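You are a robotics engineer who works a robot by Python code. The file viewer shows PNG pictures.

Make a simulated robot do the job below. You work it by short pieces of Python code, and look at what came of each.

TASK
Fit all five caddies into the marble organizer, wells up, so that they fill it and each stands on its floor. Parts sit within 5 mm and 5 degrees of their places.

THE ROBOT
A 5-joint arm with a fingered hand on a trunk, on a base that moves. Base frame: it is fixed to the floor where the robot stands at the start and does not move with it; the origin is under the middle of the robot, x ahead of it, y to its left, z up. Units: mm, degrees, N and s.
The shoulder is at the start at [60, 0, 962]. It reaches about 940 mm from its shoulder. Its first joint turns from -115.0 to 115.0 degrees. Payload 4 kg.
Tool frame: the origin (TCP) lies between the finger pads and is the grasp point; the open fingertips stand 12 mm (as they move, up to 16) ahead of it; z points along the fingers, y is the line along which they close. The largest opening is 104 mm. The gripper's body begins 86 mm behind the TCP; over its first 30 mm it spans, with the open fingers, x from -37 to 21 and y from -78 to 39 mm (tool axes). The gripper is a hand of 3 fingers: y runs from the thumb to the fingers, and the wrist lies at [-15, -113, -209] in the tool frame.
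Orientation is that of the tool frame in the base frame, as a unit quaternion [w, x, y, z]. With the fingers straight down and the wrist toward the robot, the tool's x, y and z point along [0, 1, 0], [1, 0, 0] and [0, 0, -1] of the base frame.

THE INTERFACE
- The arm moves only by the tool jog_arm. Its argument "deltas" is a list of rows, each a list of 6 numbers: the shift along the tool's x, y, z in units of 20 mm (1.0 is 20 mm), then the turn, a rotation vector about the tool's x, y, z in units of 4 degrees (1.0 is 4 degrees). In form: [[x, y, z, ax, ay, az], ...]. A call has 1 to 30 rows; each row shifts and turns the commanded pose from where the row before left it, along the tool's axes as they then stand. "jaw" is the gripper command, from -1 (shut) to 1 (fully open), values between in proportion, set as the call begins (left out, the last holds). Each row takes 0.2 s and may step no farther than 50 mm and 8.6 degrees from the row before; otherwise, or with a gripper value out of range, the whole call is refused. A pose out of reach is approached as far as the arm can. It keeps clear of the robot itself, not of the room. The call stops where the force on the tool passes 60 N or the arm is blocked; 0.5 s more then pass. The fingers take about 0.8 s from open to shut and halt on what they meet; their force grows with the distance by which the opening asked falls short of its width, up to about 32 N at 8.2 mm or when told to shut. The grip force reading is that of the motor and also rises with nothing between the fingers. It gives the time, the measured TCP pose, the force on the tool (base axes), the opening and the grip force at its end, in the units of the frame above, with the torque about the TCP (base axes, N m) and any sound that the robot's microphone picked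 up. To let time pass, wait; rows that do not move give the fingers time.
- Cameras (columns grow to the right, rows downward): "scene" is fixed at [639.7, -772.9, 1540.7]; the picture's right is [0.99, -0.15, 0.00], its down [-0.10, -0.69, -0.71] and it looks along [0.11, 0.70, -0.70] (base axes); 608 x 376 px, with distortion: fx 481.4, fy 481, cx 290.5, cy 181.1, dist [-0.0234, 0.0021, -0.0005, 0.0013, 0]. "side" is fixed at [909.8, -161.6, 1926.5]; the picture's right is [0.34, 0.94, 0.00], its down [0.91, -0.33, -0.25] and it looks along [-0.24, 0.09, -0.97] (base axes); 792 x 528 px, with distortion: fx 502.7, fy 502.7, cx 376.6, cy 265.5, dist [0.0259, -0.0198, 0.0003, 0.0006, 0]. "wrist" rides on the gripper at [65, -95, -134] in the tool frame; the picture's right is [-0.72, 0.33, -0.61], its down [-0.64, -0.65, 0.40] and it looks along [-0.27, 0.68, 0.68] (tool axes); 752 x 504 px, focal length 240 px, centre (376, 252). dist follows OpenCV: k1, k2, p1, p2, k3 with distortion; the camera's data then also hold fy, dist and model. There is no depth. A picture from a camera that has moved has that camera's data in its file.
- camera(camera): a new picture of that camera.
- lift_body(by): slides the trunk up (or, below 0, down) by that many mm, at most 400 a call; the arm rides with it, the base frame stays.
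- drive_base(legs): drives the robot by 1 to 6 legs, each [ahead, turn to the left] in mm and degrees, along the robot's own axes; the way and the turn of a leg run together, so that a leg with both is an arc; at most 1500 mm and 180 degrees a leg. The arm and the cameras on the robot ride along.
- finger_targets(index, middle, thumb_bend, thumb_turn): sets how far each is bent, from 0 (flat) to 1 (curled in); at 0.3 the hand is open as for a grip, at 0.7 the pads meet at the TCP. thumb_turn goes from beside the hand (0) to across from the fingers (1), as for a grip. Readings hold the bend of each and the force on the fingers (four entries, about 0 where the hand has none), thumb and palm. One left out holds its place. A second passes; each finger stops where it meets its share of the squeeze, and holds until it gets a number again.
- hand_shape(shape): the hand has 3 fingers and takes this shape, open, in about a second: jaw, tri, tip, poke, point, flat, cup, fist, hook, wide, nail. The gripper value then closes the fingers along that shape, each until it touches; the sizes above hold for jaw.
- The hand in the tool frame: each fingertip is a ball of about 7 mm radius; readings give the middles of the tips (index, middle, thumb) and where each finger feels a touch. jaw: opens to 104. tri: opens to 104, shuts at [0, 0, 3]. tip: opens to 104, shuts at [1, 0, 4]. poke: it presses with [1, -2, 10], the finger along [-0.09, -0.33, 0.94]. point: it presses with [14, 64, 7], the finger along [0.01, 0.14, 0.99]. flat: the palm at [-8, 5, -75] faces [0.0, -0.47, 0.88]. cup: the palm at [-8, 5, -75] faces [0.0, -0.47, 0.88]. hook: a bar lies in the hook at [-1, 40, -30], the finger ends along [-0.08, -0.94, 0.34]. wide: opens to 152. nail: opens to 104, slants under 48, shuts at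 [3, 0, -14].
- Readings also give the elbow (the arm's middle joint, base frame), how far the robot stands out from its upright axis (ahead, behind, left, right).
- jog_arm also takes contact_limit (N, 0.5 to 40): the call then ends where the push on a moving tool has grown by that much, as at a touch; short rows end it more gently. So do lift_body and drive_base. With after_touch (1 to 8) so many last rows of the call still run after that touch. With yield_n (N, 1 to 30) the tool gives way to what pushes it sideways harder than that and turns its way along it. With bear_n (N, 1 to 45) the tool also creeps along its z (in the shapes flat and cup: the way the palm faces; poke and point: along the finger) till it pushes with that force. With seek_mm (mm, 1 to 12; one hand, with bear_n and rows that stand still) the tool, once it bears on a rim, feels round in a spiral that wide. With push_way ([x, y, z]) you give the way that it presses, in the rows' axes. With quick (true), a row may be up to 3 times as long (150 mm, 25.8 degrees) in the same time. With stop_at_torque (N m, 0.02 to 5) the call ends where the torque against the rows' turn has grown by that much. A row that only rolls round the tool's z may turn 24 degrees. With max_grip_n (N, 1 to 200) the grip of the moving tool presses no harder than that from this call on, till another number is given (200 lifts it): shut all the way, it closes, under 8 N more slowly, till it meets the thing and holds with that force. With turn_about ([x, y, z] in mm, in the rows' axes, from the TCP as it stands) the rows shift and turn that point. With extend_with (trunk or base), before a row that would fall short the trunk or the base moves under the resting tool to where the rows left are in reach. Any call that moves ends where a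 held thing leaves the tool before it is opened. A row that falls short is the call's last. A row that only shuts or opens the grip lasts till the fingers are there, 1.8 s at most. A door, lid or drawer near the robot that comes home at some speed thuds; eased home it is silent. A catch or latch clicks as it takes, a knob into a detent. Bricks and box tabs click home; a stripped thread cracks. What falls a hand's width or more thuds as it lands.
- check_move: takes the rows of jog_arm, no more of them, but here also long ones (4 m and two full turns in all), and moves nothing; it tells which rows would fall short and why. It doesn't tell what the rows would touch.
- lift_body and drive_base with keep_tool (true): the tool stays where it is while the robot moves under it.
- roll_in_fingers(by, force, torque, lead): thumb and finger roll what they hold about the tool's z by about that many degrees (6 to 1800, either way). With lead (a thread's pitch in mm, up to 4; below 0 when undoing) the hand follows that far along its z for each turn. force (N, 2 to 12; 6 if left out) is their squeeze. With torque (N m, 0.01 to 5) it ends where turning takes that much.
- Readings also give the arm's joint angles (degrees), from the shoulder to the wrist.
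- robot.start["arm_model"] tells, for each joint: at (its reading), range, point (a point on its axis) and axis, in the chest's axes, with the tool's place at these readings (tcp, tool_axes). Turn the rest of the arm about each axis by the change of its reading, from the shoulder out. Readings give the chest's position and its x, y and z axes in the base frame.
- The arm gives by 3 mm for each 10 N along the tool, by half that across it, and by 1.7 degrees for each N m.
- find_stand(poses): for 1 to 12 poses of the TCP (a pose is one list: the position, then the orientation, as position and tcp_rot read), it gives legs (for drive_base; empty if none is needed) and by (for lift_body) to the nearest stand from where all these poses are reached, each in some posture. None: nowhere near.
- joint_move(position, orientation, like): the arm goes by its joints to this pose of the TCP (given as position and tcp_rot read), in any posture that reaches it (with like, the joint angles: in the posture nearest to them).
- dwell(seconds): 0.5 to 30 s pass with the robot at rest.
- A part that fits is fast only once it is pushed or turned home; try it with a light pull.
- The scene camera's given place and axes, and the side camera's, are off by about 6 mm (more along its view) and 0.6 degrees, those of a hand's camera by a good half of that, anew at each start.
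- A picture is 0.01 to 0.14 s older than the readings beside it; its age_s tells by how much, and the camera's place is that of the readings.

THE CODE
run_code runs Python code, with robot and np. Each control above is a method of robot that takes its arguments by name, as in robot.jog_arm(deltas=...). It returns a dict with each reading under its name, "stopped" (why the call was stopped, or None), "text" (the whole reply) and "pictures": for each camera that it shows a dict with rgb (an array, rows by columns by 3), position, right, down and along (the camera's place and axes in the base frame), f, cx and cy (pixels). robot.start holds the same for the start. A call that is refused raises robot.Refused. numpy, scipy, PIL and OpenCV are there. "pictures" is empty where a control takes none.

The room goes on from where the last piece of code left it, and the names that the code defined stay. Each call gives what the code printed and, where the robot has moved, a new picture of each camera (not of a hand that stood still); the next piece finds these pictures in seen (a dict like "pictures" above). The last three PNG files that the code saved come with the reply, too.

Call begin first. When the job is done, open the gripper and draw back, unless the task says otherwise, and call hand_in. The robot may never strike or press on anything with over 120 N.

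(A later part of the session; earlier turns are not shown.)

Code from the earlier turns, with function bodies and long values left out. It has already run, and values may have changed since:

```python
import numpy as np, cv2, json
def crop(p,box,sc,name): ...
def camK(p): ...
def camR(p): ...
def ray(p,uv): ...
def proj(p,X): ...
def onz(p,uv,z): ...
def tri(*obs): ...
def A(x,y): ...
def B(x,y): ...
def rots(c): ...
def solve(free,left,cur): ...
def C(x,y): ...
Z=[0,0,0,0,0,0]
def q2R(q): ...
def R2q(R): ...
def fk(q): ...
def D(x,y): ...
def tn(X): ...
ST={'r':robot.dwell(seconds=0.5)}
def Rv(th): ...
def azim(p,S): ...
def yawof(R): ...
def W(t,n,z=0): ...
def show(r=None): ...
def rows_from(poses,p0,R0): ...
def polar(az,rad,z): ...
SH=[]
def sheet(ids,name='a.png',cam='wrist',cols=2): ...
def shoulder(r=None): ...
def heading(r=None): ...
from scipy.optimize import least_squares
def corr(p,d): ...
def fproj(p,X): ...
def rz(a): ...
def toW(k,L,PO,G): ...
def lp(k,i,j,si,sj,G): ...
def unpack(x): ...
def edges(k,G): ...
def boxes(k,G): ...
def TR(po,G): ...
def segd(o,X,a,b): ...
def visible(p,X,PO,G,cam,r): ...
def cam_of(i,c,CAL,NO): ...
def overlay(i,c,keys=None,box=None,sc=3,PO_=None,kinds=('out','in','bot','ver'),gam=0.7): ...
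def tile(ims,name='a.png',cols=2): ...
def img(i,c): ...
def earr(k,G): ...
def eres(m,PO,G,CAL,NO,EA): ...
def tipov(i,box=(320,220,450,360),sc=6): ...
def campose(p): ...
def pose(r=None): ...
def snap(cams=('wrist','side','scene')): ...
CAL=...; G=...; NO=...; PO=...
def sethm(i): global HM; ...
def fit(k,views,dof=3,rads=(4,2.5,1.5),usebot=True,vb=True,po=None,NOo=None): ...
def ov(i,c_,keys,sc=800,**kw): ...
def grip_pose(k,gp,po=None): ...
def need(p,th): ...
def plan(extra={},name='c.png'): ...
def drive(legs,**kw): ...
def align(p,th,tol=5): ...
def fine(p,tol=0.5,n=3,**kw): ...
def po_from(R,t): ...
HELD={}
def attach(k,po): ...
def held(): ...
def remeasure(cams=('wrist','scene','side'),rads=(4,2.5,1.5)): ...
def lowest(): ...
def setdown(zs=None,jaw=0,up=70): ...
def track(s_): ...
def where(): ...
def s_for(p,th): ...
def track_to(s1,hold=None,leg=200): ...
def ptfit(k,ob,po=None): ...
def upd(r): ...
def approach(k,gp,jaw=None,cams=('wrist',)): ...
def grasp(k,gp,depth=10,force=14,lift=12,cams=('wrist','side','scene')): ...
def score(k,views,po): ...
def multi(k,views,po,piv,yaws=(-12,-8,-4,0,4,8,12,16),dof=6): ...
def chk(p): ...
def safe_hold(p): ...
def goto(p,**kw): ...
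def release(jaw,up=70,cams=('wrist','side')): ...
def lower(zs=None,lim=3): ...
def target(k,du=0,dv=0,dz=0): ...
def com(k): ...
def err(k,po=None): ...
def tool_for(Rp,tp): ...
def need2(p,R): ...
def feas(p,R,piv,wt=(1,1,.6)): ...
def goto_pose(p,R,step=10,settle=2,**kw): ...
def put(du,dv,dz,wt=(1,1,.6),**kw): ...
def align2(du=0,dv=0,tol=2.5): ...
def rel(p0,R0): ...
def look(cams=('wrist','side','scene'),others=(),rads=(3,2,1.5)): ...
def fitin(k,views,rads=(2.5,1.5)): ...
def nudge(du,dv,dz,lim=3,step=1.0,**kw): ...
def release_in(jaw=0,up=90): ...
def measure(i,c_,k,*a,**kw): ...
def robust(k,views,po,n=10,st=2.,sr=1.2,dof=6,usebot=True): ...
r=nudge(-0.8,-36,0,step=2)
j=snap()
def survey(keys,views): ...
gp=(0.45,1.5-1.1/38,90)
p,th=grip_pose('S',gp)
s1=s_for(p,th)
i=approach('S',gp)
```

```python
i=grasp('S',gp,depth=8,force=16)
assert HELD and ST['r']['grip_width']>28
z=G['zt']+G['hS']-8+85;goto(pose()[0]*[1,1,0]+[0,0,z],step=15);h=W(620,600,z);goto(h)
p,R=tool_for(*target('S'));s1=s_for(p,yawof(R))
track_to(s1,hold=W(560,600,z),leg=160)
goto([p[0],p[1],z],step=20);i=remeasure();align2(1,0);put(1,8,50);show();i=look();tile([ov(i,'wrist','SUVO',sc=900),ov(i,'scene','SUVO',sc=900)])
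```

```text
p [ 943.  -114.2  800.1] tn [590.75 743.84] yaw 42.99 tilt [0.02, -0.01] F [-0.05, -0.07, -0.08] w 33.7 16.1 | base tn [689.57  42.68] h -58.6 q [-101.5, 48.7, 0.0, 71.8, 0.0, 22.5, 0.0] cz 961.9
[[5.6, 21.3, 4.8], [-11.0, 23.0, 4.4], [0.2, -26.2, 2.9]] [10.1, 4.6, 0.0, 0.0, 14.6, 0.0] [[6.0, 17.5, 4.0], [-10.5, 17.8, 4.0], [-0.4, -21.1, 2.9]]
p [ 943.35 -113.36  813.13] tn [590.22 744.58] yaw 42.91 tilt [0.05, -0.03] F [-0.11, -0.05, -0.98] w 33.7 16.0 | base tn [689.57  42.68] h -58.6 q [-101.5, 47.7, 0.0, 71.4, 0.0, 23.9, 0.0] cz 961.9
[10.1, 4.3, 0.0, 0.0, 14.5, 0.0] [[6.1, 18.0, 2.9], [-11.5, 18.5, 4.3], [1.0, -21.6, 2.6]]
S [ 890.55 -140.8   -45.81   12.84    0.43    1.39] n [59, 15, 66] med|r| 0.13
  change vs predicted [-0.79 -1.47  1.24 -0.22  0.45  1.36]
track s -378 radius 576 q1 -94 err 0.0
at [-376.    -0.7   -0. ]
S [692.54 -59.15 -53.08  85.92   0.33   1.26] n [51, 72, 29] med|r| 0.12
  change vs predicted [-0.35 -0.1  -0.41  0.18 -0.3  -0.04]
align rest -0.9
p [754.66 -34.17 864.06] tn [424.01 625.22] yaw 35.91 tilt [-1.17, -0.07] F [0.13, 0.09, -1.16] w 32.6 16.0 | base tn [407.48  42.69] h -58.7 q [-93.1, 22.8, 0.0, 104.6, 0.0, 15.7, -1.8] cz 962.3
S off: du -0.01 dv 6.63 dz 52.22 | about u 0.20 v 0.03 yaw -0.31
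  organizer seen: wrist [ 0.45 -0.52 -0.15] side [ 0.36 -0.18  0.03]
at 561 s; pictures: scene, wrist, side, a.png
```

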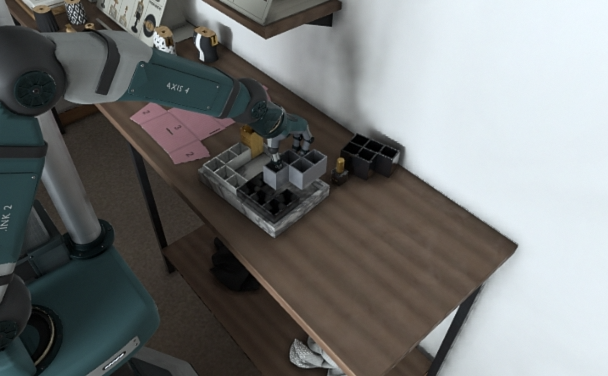

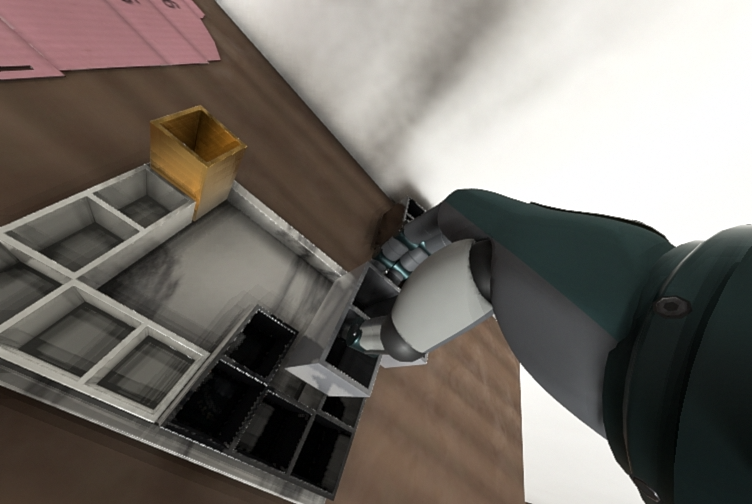

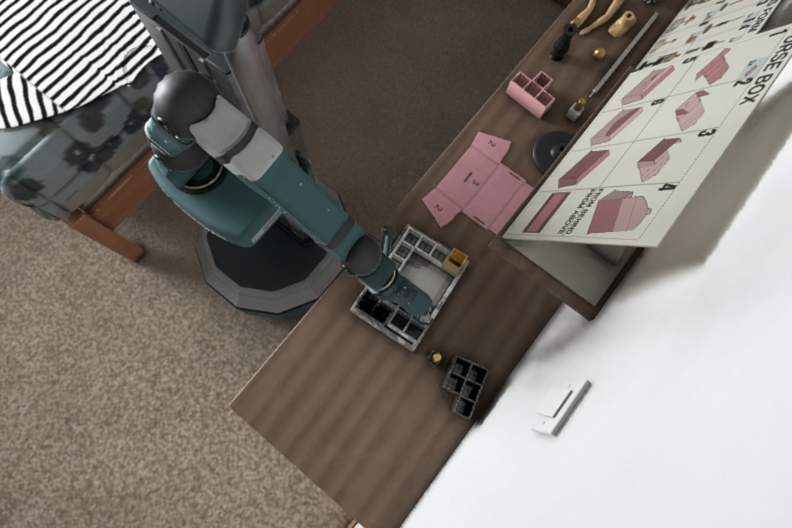

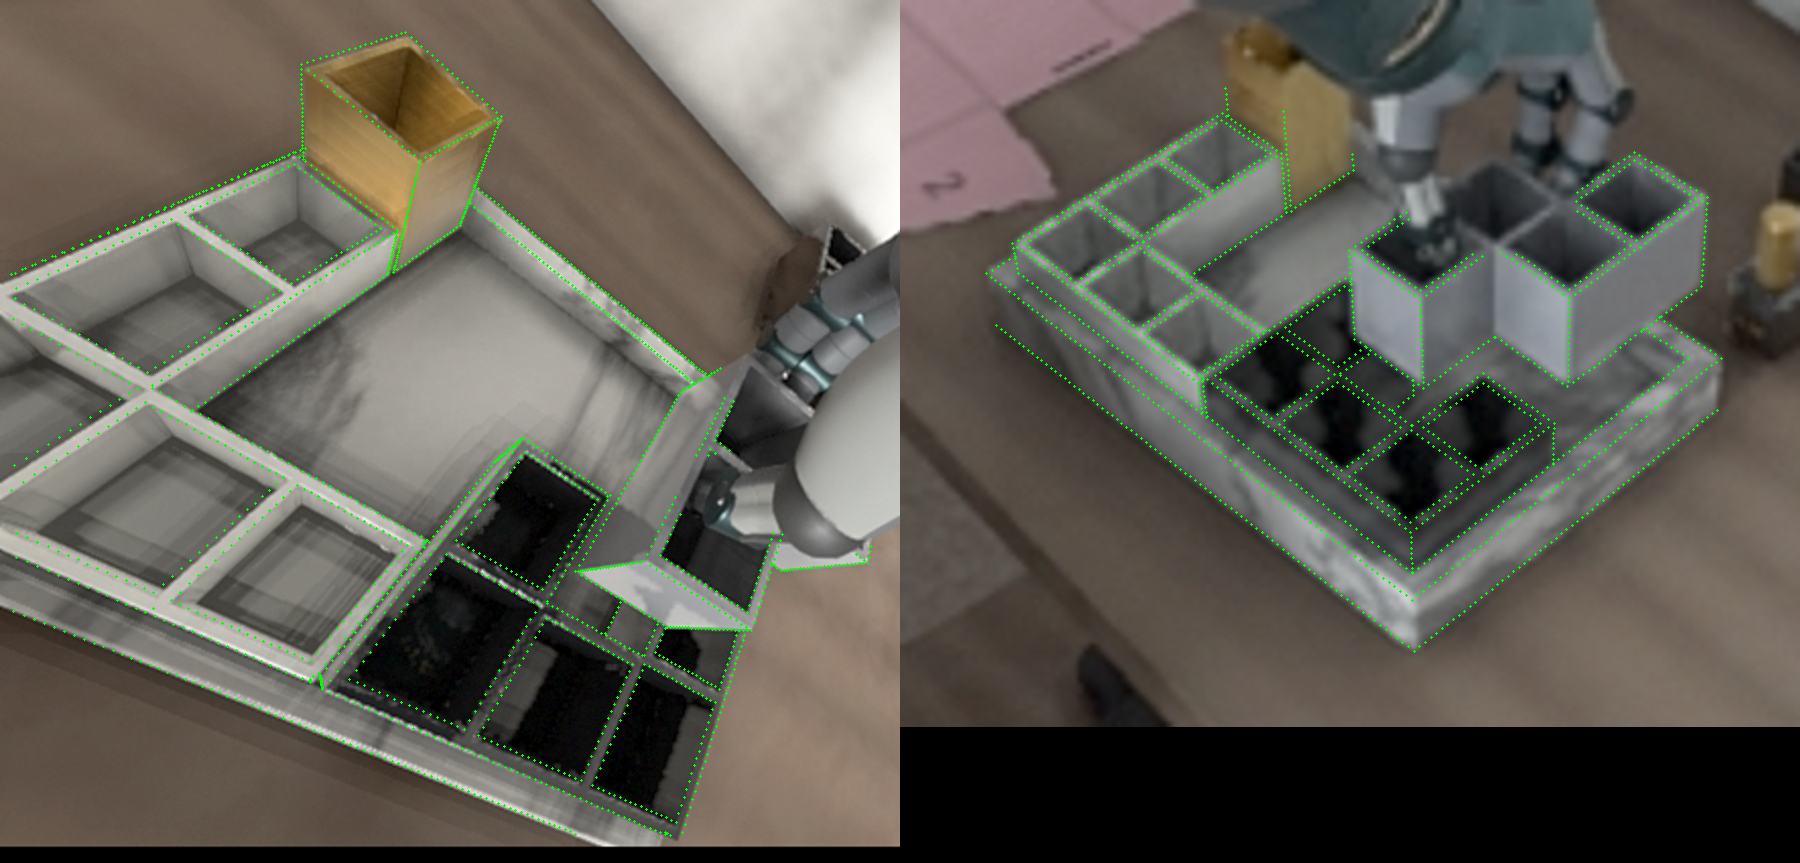

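```python
STATIC=['O','V']
def localize(i):
    sethm(i);x=np.zeros(6);EA={k:earr(k,G) for k in STATIC}
    for rad in(2.5,1.5):
        M=[m for k in STATIC for m in [measure(i,'wrist',k,PO,G,CAL,{i:x},rad)] if m]
        f=lambda x:np.r_[np.concatenate([eres(m,PO,G,CAL,{i:x},EA) for m in M]),.6*x/np.array([.6,.6,.6,.1,.1,.1])]
        x=least_squares(f,x,loss='cauchy',f_scale=.5).x
    NO[i]=x;return x
def look(cams=('wrist','side','scene'),rads=(3,2,1.5)):
    i=snap();k=HELD.get('k')
    if k: PO[k]=held()
    x=localize(i);cp=campose(corr(SH[i]['wrist'],x));ST['r']['cp']=cp;SH[i]['r']['cp']=cp;print('  cam corr',x)
    if k:
        PO[k]=held();qw=fit(k,[(i,'wrist')],dof=6,rads=rads,vb=False);print('  wrist only:',end=' ');err(k,qw)
        PO[k]=fit(k,[(i,c_) for c_ in cams],dof=6,rads=rads,vb=False);attach(k,PO[k]);err(k)
    return i
def seenerr(k,i,cams=('wrist',)):
    q=fit(k,[(i,c_) for c_ in cams],dof=6,rads=(2,1.5),vb=False,usebot=False);return err(k,q)
i=look();seenerr('U',i)
put(1,6,44,step=3,contact_limit=2.5);i=look();seenerr('U',i);tile([ov(i,'wrist','SU',sc=900),ov(i,'scene','SU',sc=900)])
```

```text
cam corr [ 0.45  0.01 -0.55 -0.23  0.09 -0.03]
  wrist only: S off: du -0.50 dv 6.87 dz 53.16 | about u 0.33 v -0.06 yaw -0.25
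S off: du -0.37 dv 7.01 dz 52.17 | about u 0.22 v 0.37 yaw -0.23
U off: du 1.63 dv -1.41 dz -2.11 | about u -0.86 v -0.86 yaw -0.32
  cam corr [-0.46  0.15  0.04 -0.08 -0.11  0.01]
  wrist only: S off: du 0.81 dv 6.78 dz 43.90 | about u -0.13 v -0.49 yaw 0.23
S off: du 0.87 dv 6.89 dz 42.92 | about u -0.27 v -0.01 yaw 0.28
U off: du 1.43 dv -1.75 dz -1.64 | about u -1.32 v -0.56 yaw -0.35
at 563 s; pictures: scene, wrist, side, a.png
```

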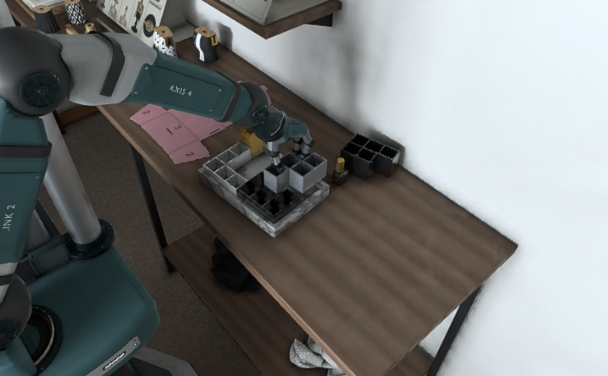

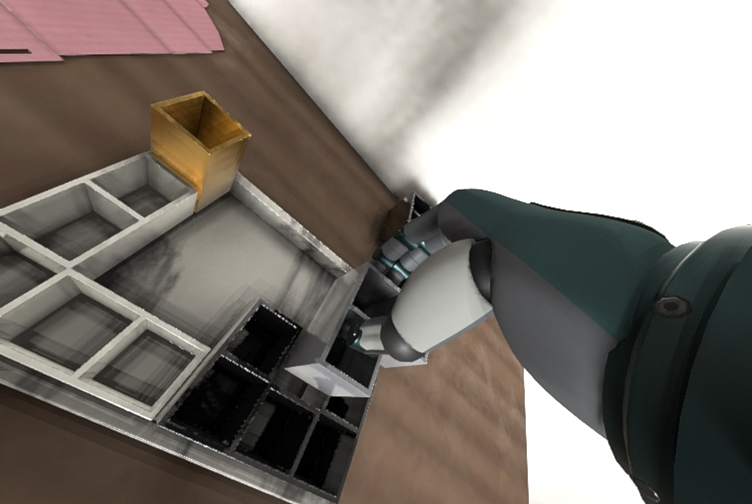

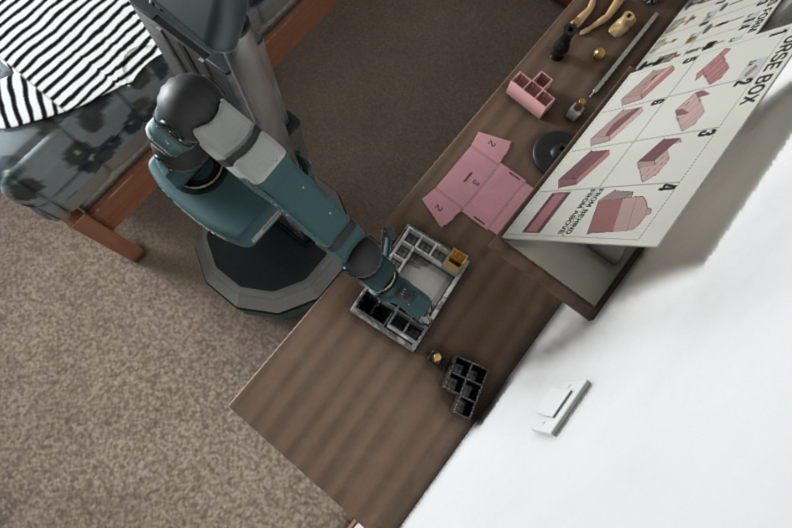

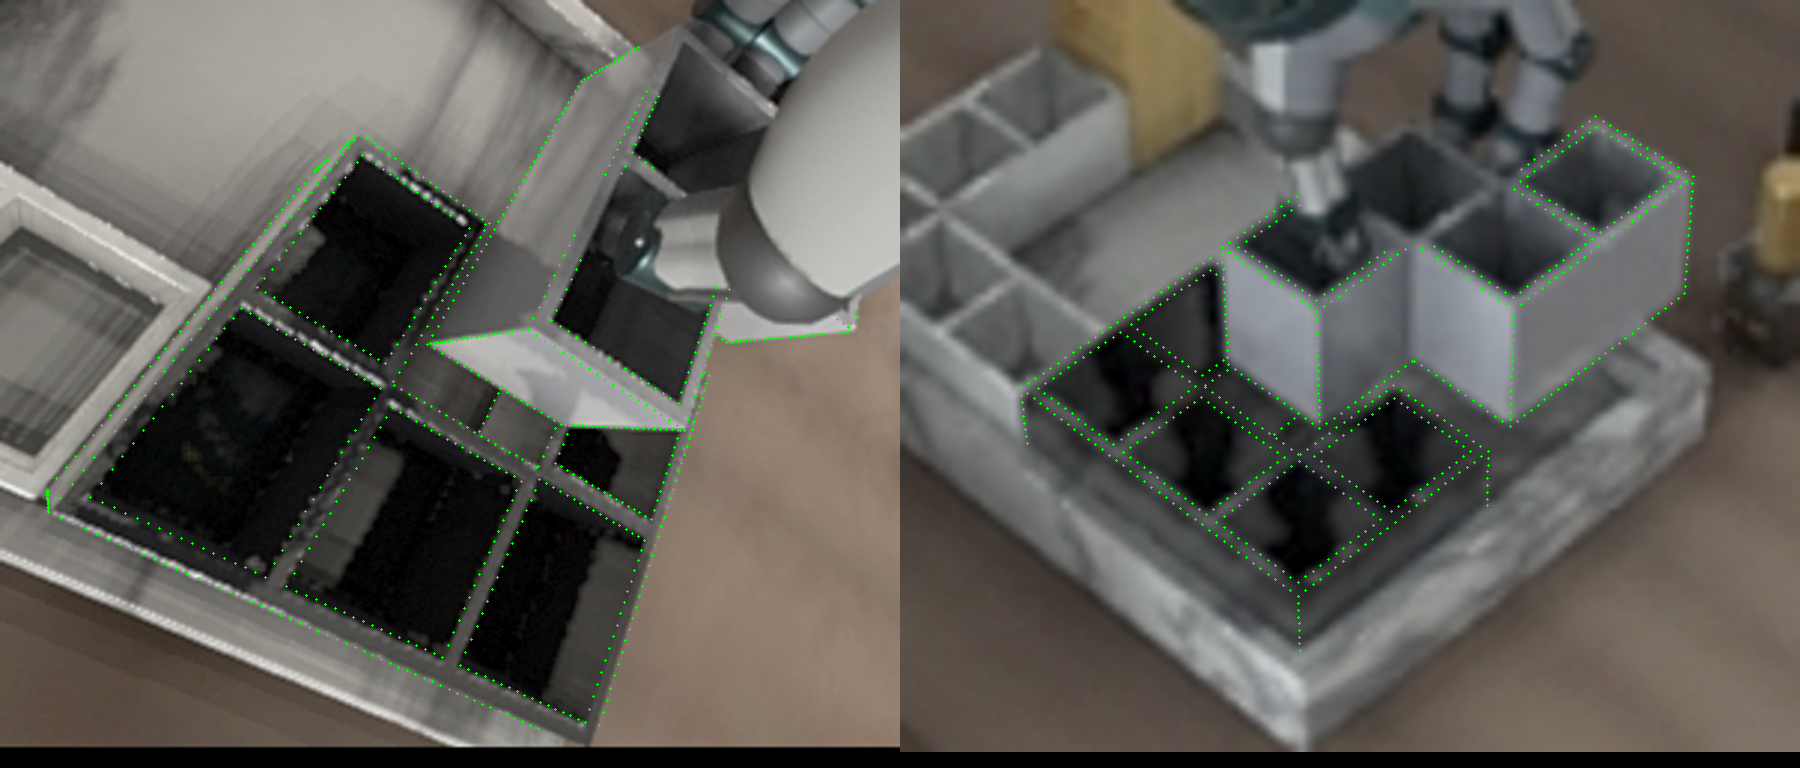

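```python
r=nudge(0.3,0,-21,lim=2.5,step=1.5);i=look();seenerr('U',i);tile([ov(i,'wrist','SU',sc=900),ov(i,'scene','SU',sc=900)])
```

```text
moved [ -0.19   0.38 -20.83] F(u,v,z) [-0.13  0.02 -0.81] [10.7, 4.8, 0.0, 0.0, 15.4, 0.0]
  cam corr [ 0.04  1.   -0.28 -0.16  0.02 -0.05]
  wrist only: S off: du 0.76 dv 6.78 dz 23.07 | about u 0.04 v -0.42 yaw 0.09
S off: du 0.58 dv 6.85 dz 22.11 | about u -0.06 v 0.51 yaw 0.06
U off: du 1.13 dv -1.51 dz -1.26 | about u -0.92 v -0.38 yaw -0.32
at 566 s; pictures: scene, wrist, side, a.png
```

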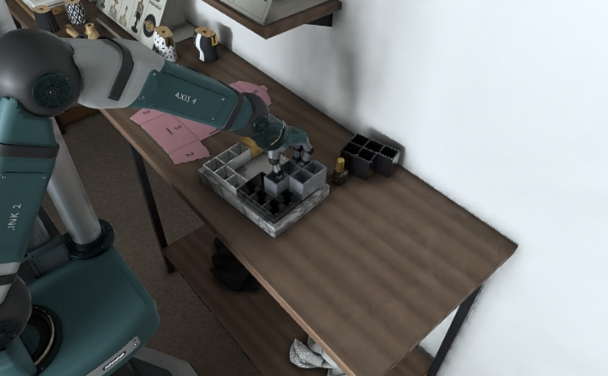

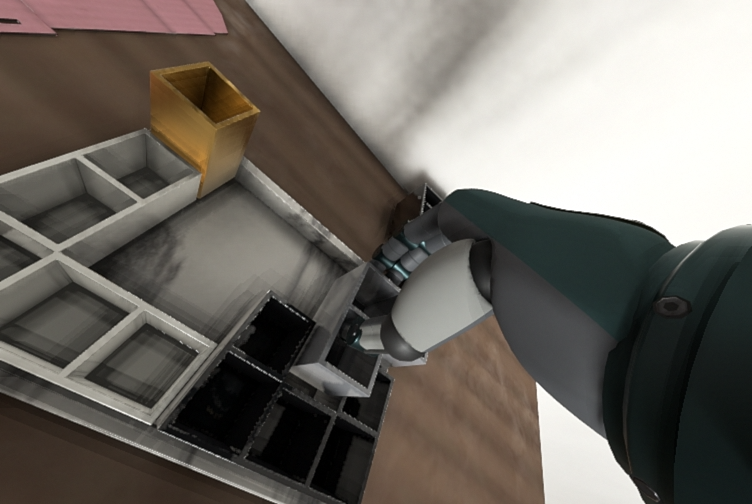

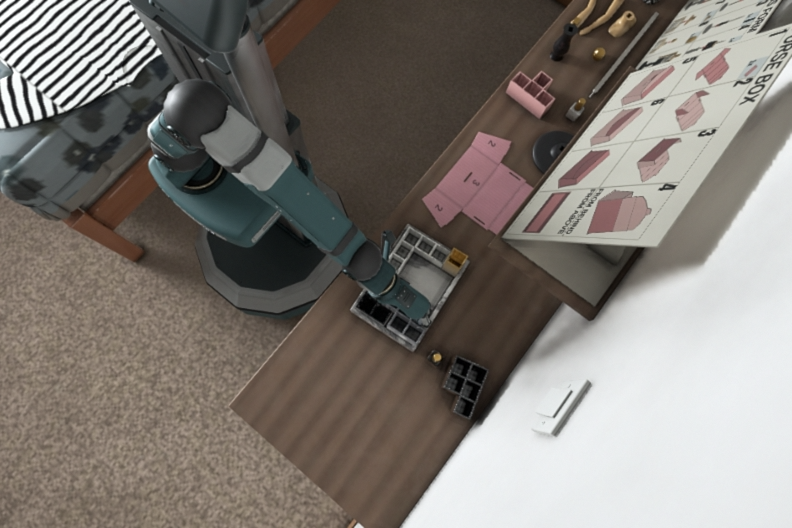

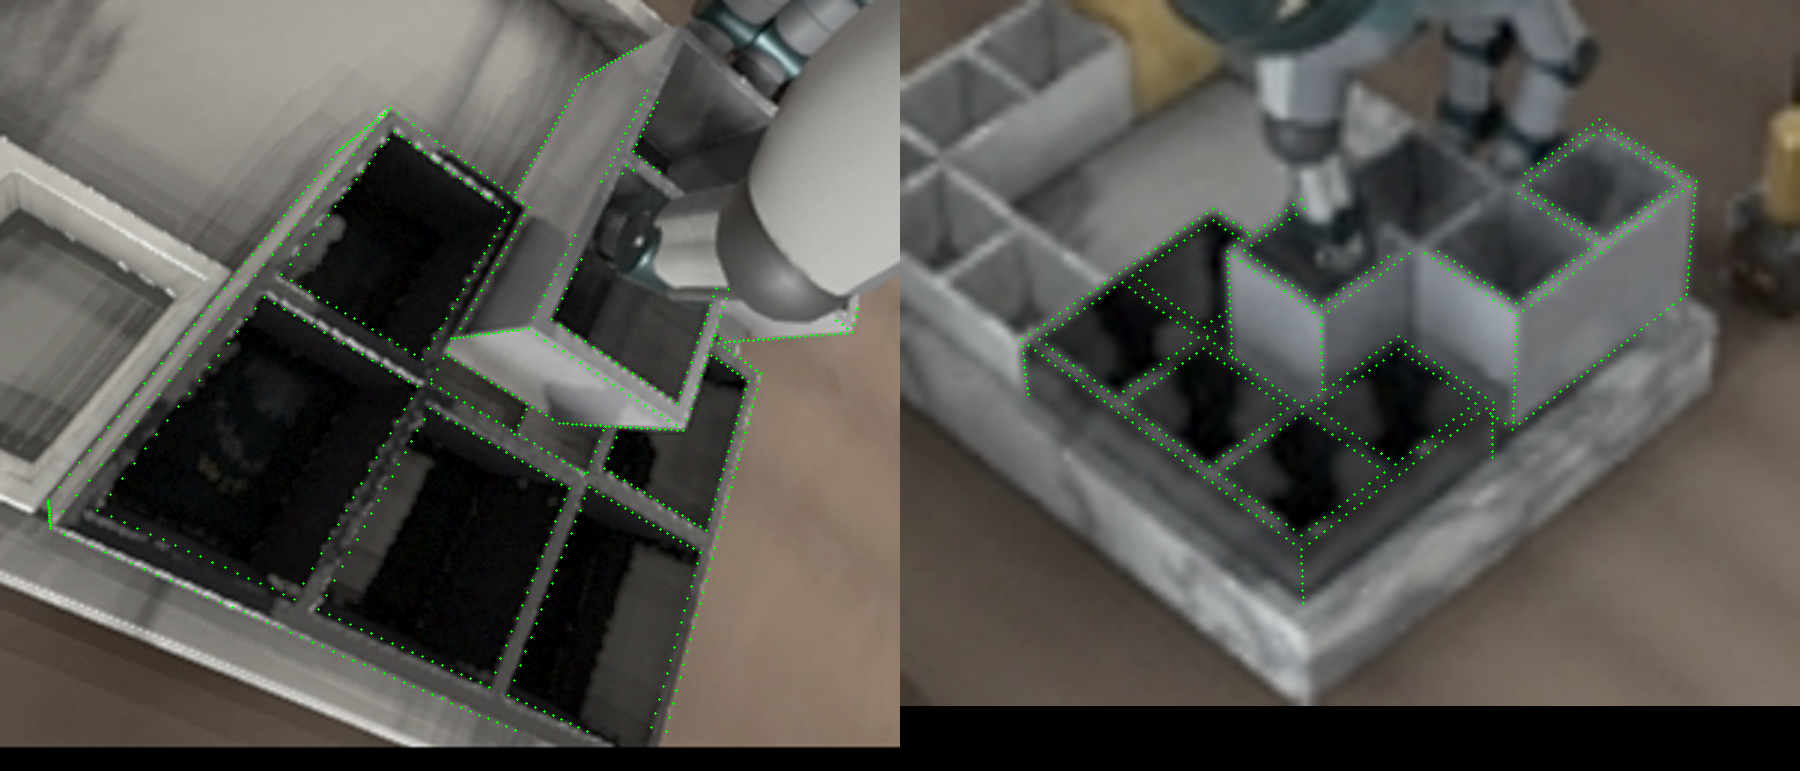

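```python
r=nudge(-0.4,-7.6,0,lim=2.5);i=look()
r=nudge(0,0,-26,lim=2.5,step=1.5);i=look();e,a=err('S')
if e[2]<2.5:
    nudge(0,0,0.8,lim=8);nudge(0,-4,0,lim=2.5);nudge(3,0,0,lim=2.5);nudge(0,0,-3,lim=2.5);i=look()
tile([ov(i,'wrist','SU',sc=900),ov(i,'scene','SUO',sc=900)])
```

```text
moved [ 0.83 -8.51  0.06] F(u,v,z) [ 0.21  2.45 -1.07] [11.7, 5.3, 0.1, 0.0, 14.7, 0.0]
  cam corr [-0.31 -0.01  0.56 -0.21  0.03 -0.04]
  wrist only: S off: du 0.89 dv -0.03 dz 23.14 | about u 1.06 v -0.38 yaw -0.76
S off: du 0.68 dv -0.13 dz 22.01 | about u 0.78 v 0.64 yaw -0.87
STOPPED: stopped in row 16: the force on the tool changed by as much as was asked; the commanded pose now lies on the r
  moved [  1.27  -0.58 -20.39] F(u,v,z) [ 0.35  2.62 -1.1 ] [11.5, 5.1, 0.0, 0.0, 14.3, 0.0]
  cam corr [ 0.09 -0.21  0.02 -0.15  0.08 -0.01]
  wrist only: S off: du 0.67 dv 0.49 dz 1.88 | about u 1.01 v 0.53 yaw 0.28
S off: du 0.89 dv -0.54 dz 0.80 | about u -0.07 v 0.81 yaw -0.18
S off: du 0.89 dv -0.54 dz 0.80 | about u -0.07 v 0.81 yaw -0.18
  moved [ 0.39 -0.32  1.1 ] F(u,v,z) [-0.25  0.54 -1.32] [11.0, 4.7, 0.0, 0.1, 15.5, 0.0]
STOPPED: stopped in row 4: the force on the tool changed by as much as was asked; the commanded pose now lies on the ro
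  moved [-0.   -2.2  -0.87] F(u,v,z) [ 1.25  1.82 -1.3 ] [11.3, 5.0, 0.1, 0.1, 14.8, 0.0]
STOPPED: stopped in row 4: the force on the tool changed by as much as was asked; the commanded pose now lies on the ro
  moved [-0.18  1.25  0.21] F(u,v,z) [-1.52  0.15 -0.7 ] [11.0, 4.7, 0.0, 0.0, 15.4, 0.0]
  moved [ 0.68  0.62 -2.43] F(u,v,z) [-2.26  0.96 -0.03] [11.3, 5.1, 0.0, 0.0, 15.2, 0.0]
  cam corr [-0.22  0.06 -1.14 -0.17 -0.   -0.01]
  wrist only: S off: du 1.18 dv -1.38 dz 0.94 | about u 0.25 v -0.57 yaw 0.17
S off: du 1.47 dv -2.24 dz 0.06 | about u -0.66 v -0.45 yaw -0.19
at 577 s; pictures: scene, wrist, side, a.png
```

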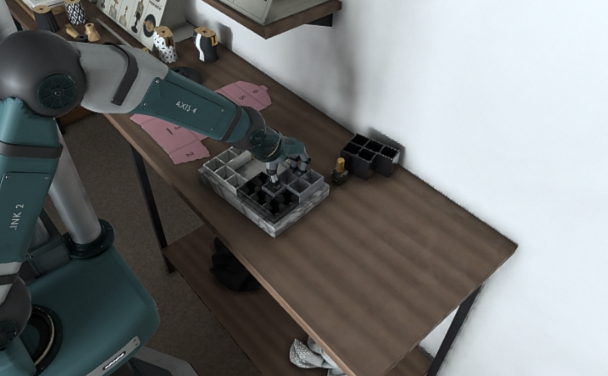

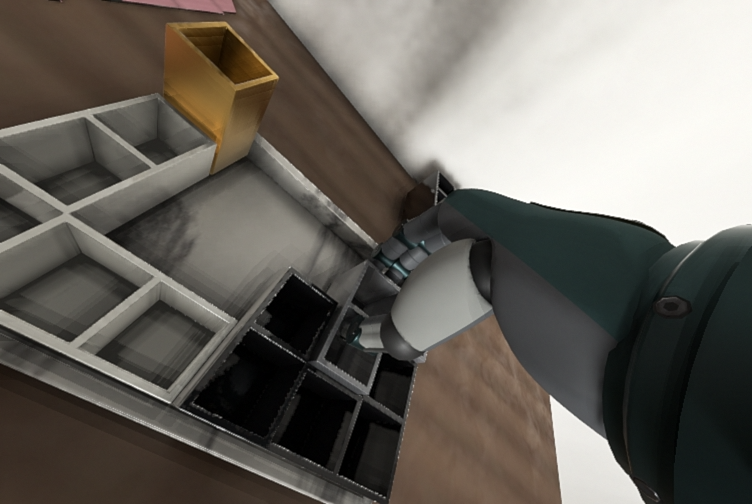

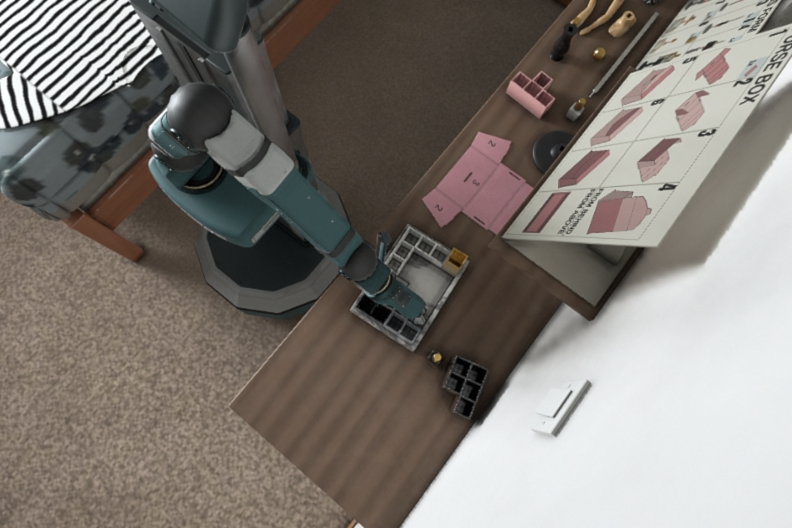

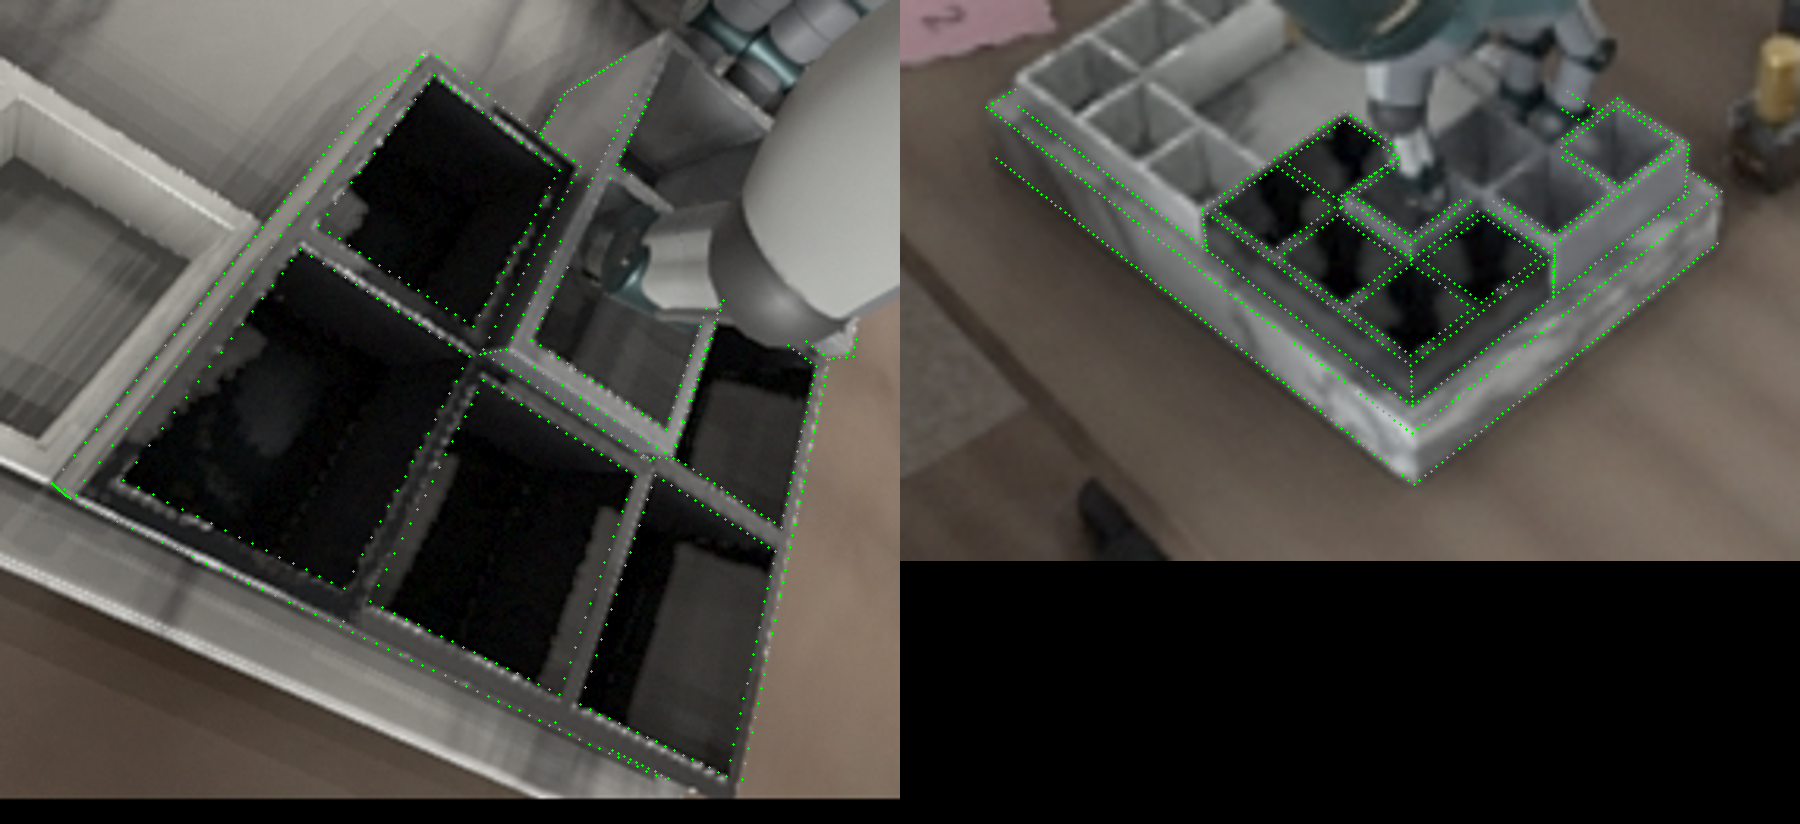

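```python
i=release_in();PO['S']=po_from(*target('S',1.1,-1.8,0));STATIC=['O','V','S']
goto(W(560,560,910));upd(robot.hand_shape(shape='tip'));upd(robot.jog_arm(deltas=[Z]*5,jaw=-0.07));print(ST['r']['fingertips'])
gp=(1.45,0.5+1.1/38,90);p,th=grip_pose('P',gp);print(tn(p));s1=s_for(p,th)
track_to(s1,hold=W(560,600,910),leg=220);goto(W(640,600,910));drive([[0,9]])
p,th=grip_pose('P',gp);align(p,th,tol=8);print(chk(p+[0,0,90]),chk(p+[0,0,-6]))
goto([p[0],p[1],905]);goto(p+[0,0,70]);i1=snap();PO['P']=robust('P',[(i1,'wrist'),(i1,'scene'),(i,'side'),(i,'scene')],PO['P'],dof=3,n=5,st=1,sr=.7)
p,th=grip_pose('P',gp);goto(p+[0,0,22],step=15);show();print(th,ST['r']['stands out']);i=snap();tile([ov(i1,'wrist','P'),ov(i,'wrist','P'),ov(i,'scene','P')],cols=3)
```

```text
open 51.8 [0.0, 0.0, 0.0, 0.1, 0.0, 0.0]
S off: du 0.52 dv -1.14 dz -0.82 | about u -0.23 v 0.14 yaw 0.04
[[0.3, 31.3, 3.8], [-9.2, -4.3, -47.0], [-0.2, -32.3, 3.1]]
[487.4  800.61]
track s -162 radius 784 q1 -105 err 0.0
at [-163.8    0.5   -0.1]
align rest [  0.5 774.1]
every row is in reach
fingertips at the last pose, as now bent (base frame): [[958.0, 27.0, 906.0], [940.0, -5.0, 957.0], [914.0, -19.0, 907.0]] every row is in reach
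fingertips at the last pose, as now bent (base frame): [[958.0, 26.0, 810.0], [940.0, -5.0, 861.0], [914.0, -19.0, 811.0]]
 scores [199, 199, 199, 199, 199] [884.64  27.18 -44.1 ]
p [937.81   3.77 840.73] tn [487.51 801.15] yaw 46.03 tilt [-0.13, -0.09] F [0.32, 0.18, -0.09] w 47.6 0.0 | base tn [639.41  46.03] h -49.7 q [-95.5, 59.3, 0.0, 45.1, 0.0, 38.6, -0.1] cz 961.9
45.90493249180366 [286.0, 286.0, 824.0, 326.0]
at 600 s; pictures: scene, wrist, side
```

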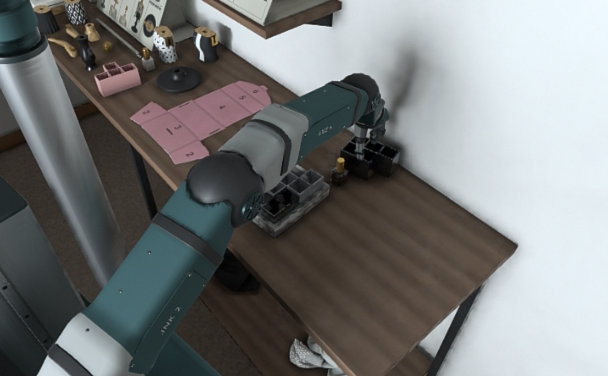

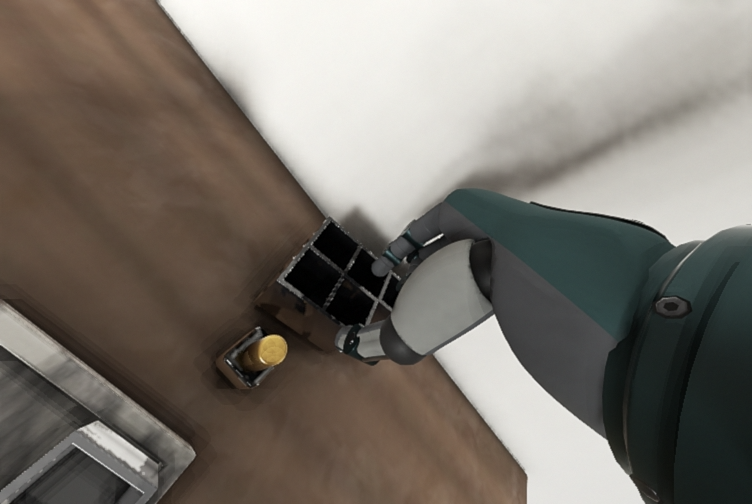

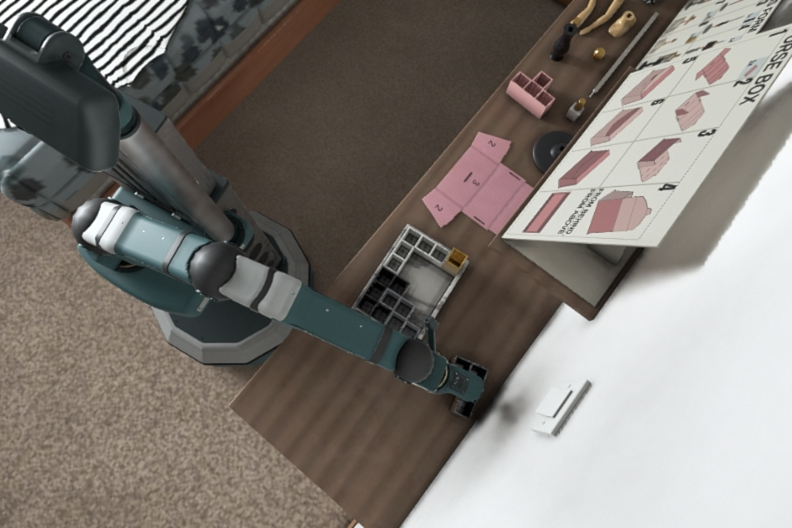

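```python
im0=ov(i,'wrist','P');q=fit('P',[(i,'wrist'),(i,'scene')]);assert np.abs(np.array(q)-PO['P']).max()<2
i=grasp('P',gp,depth=6,force=18,cams=('wrist','scene'))
if HELD:
    PO['P']=robust('P',[(i,'wrist'),(i,'scene'),(i,'side')],held(),n=6);attach('P',PO['P'])
tile([im0,ov(i,'wrist','P'),ov(i,'scene','P'),ov(i,'side','P')])
```

```text
P [883.12  26.58 -43.81] n [107, 57] med|r| 0.13
p [936.99   3.51 813.82] tn [487.3  800.31] yaw 45.92 tilt [-0.03, -0.1] F [0.01, -0.11, -0.11] w 33.0 18.0 | base tn [639.41  46.03] h -49.6 q [-95.6, 60.6, 0.0, 47.4, 0.0, 35.1, -0.1] cz 961.9
[[0.2, 23.1, 3.4], [-9.6, -3.8, -56.1], [-0.3, -23.6, 1.9]] [16.6, 0.0, 0.0, 0.1, 16.6, 0.0] [[-0.6, 19.4, 3.9], None, [0.6, -20.3, 3.2]]
p [938.48   4.2  825.47] tn [487.49 801.95] yaw 46.07 tilt [-0.09, 0.5] F [-0.12, -0.06, -1.31] w 33.0 17.9 | base tn [639.41  46.03] h -49.7 q [-95.5, 59.5, 0.0, 47.5, 0.0, 35.4, -0.2] cz 961.9
[16.5, 0.1, 0.0, 0.0, 16.6, 0.0] [[-0.4, 18.6, 4.0], None, [0.5, -19.7, 3.5]]
P [888.12  27.21 -44.42   9.68   0.7   -2.77] n [86, 25] med|r| 0.16
  change vs predicted [ 1.63 -0.89 -0.47 -1.72  0.1  -2.72]
 scores [59, 58, 57, 57, 53, 39] [887.08  28.02 -44.01  10.4    0.89  -1.28]
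at 607 s; pictures: scene, wrist, side, a.png
```

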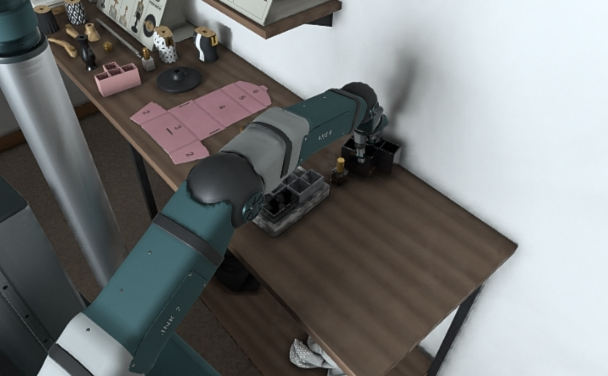

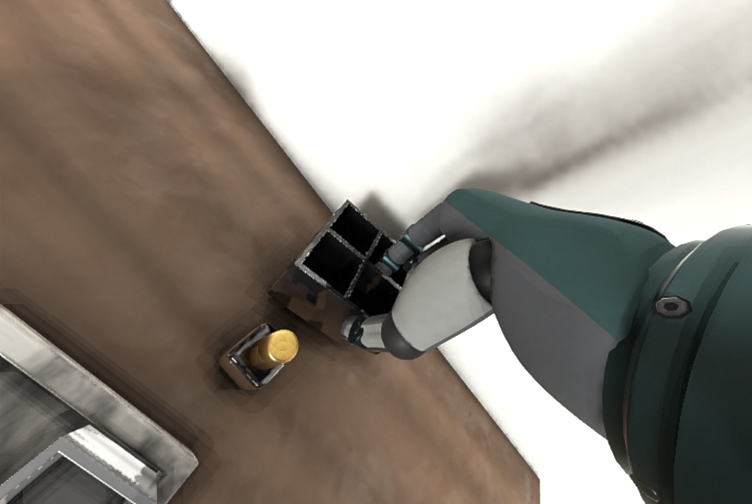

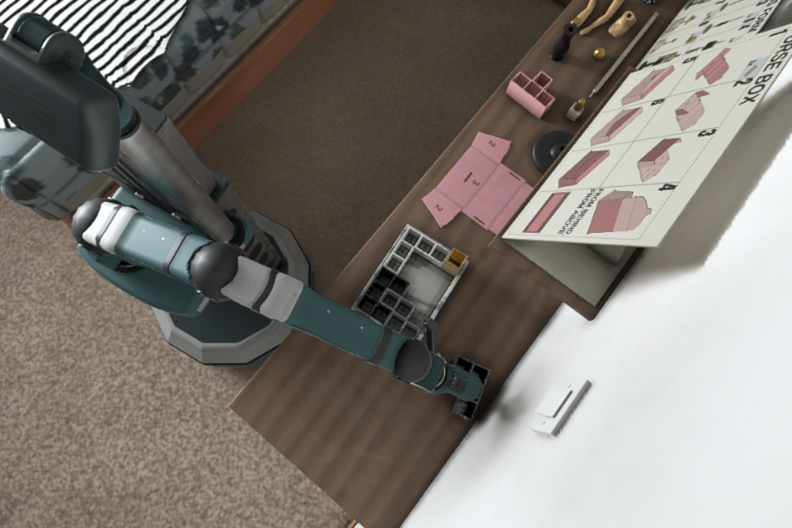

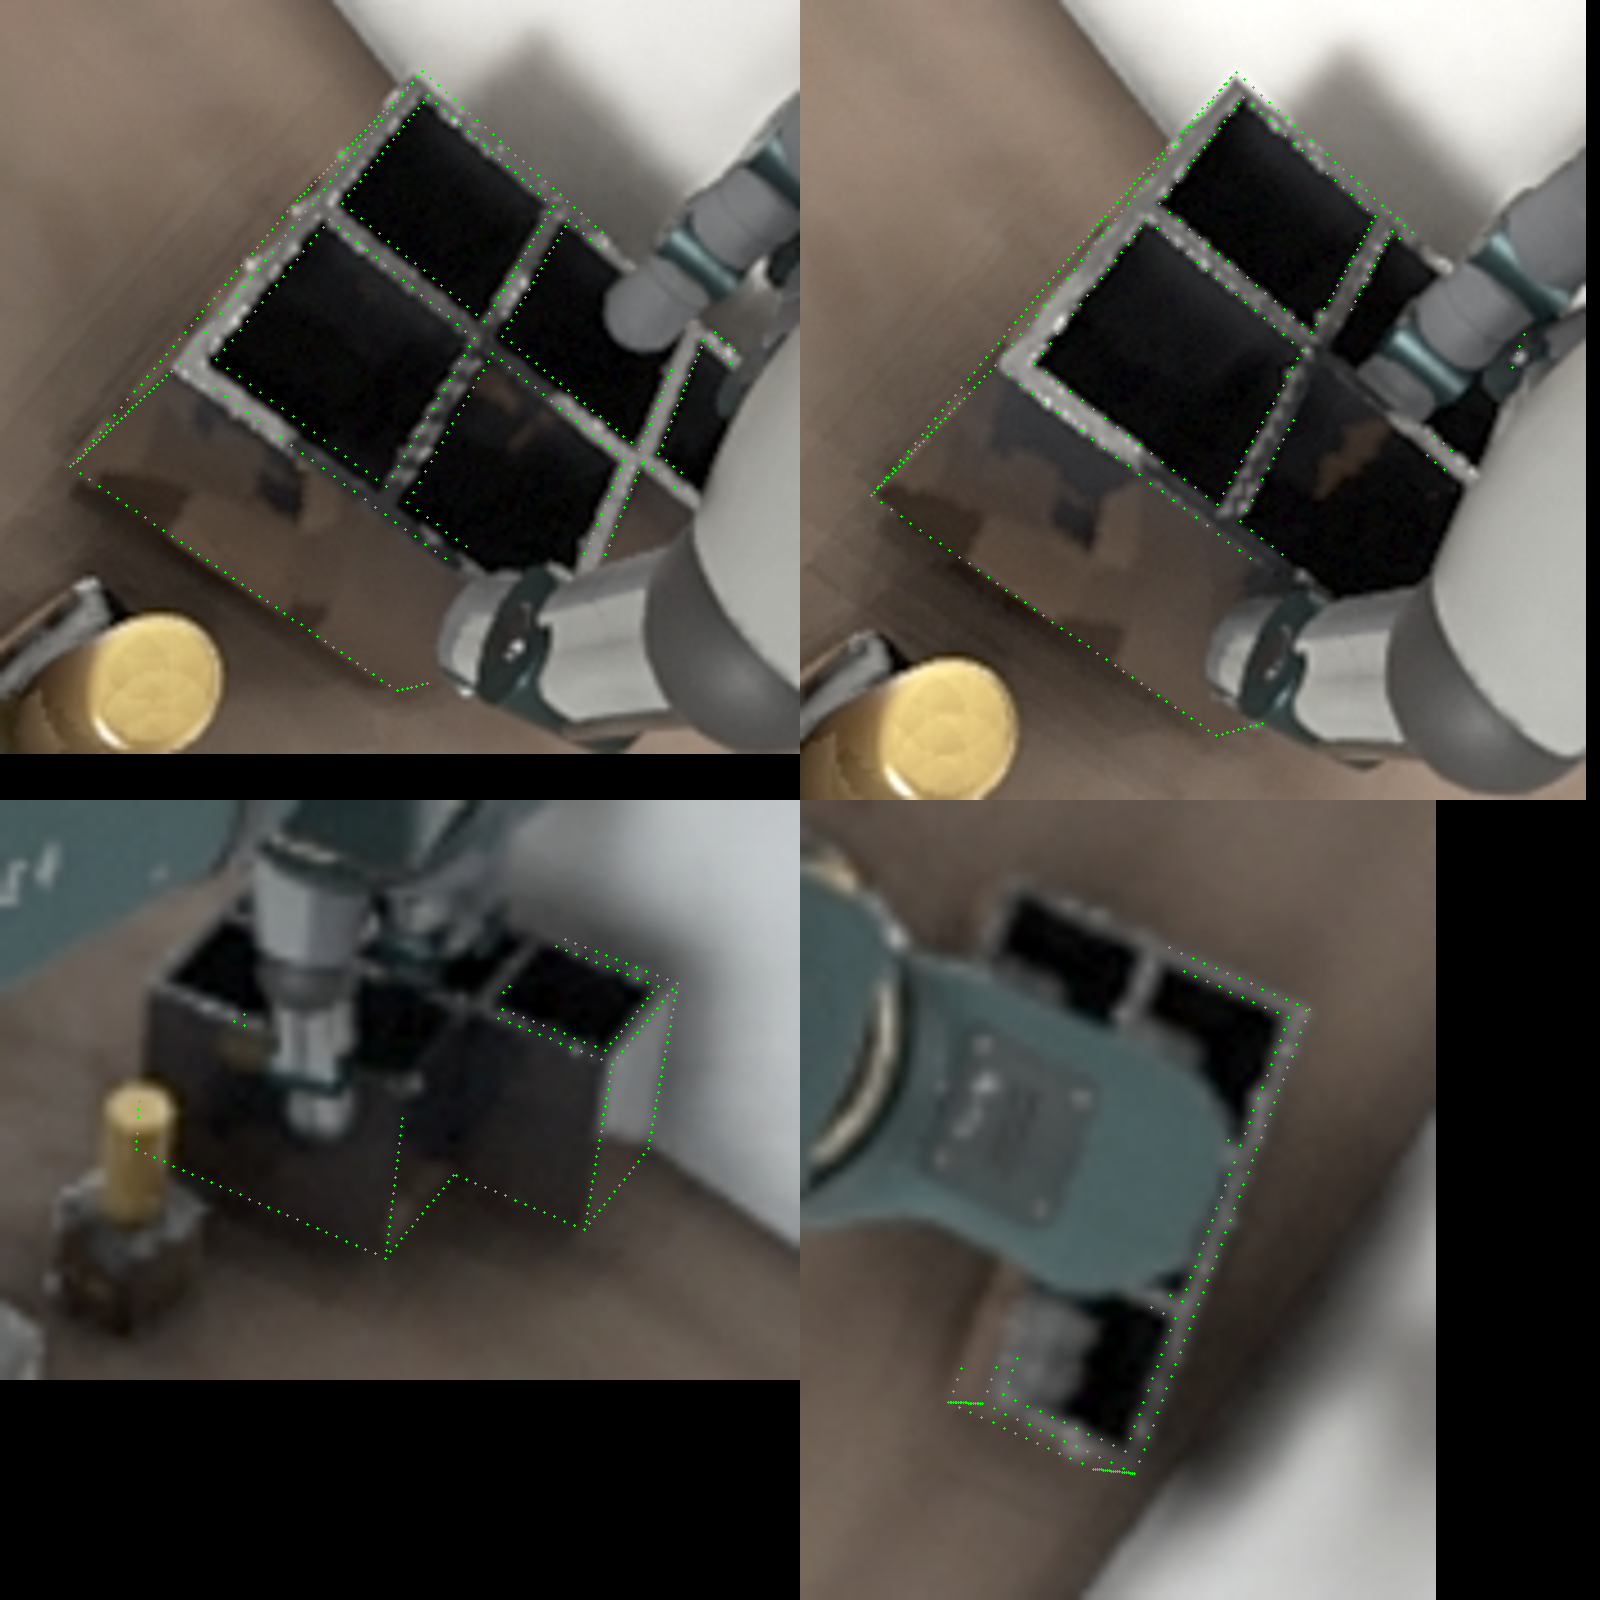

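```python
z=905;goto(pose()[0]*[1,1,0]+[0,0,z],step=15);goto(W(620,720,z),step=20);goto(W(640,600,z),step=20);drive([[0,-9]]);h=W(660,575,880);goto(safe_hold(h),step=20)
s1=s_for(h,90.);track_to(s1,hold=h,leg=160);show();i=snap()
PO['P']=robust('P',[(i,'wrist'),(i,'side')],held(),n=6);attach('P',PO['P']);tile([ov(i,'wrist','P'),ov(i,'side','P')]);plan()
```

```text
track s 410 radius 615 q1 -96 err 0.1
at [407.5   2.4   0.5]
p [ 834.08 -261.79  881.79] tn [659.53 573.8 ] yaw 89.95 tilt [-0.02, 0.19] F [0.41, 0.23, -1.42] w 33.5 18.3 | base tn [1152.63  217.18] h -5.9 q [-95.8, 25.5, 0.0, 97.4, 0.0, 19.8, -0.2] cz 962.6
 scores [63, 63, 63, 62, 62, 36] [ 780.38 -279.94   -0.79   66.16   -0.22   -2.53]
at 627 s; pictures: scene, wrist, side, a.png, c.png
```

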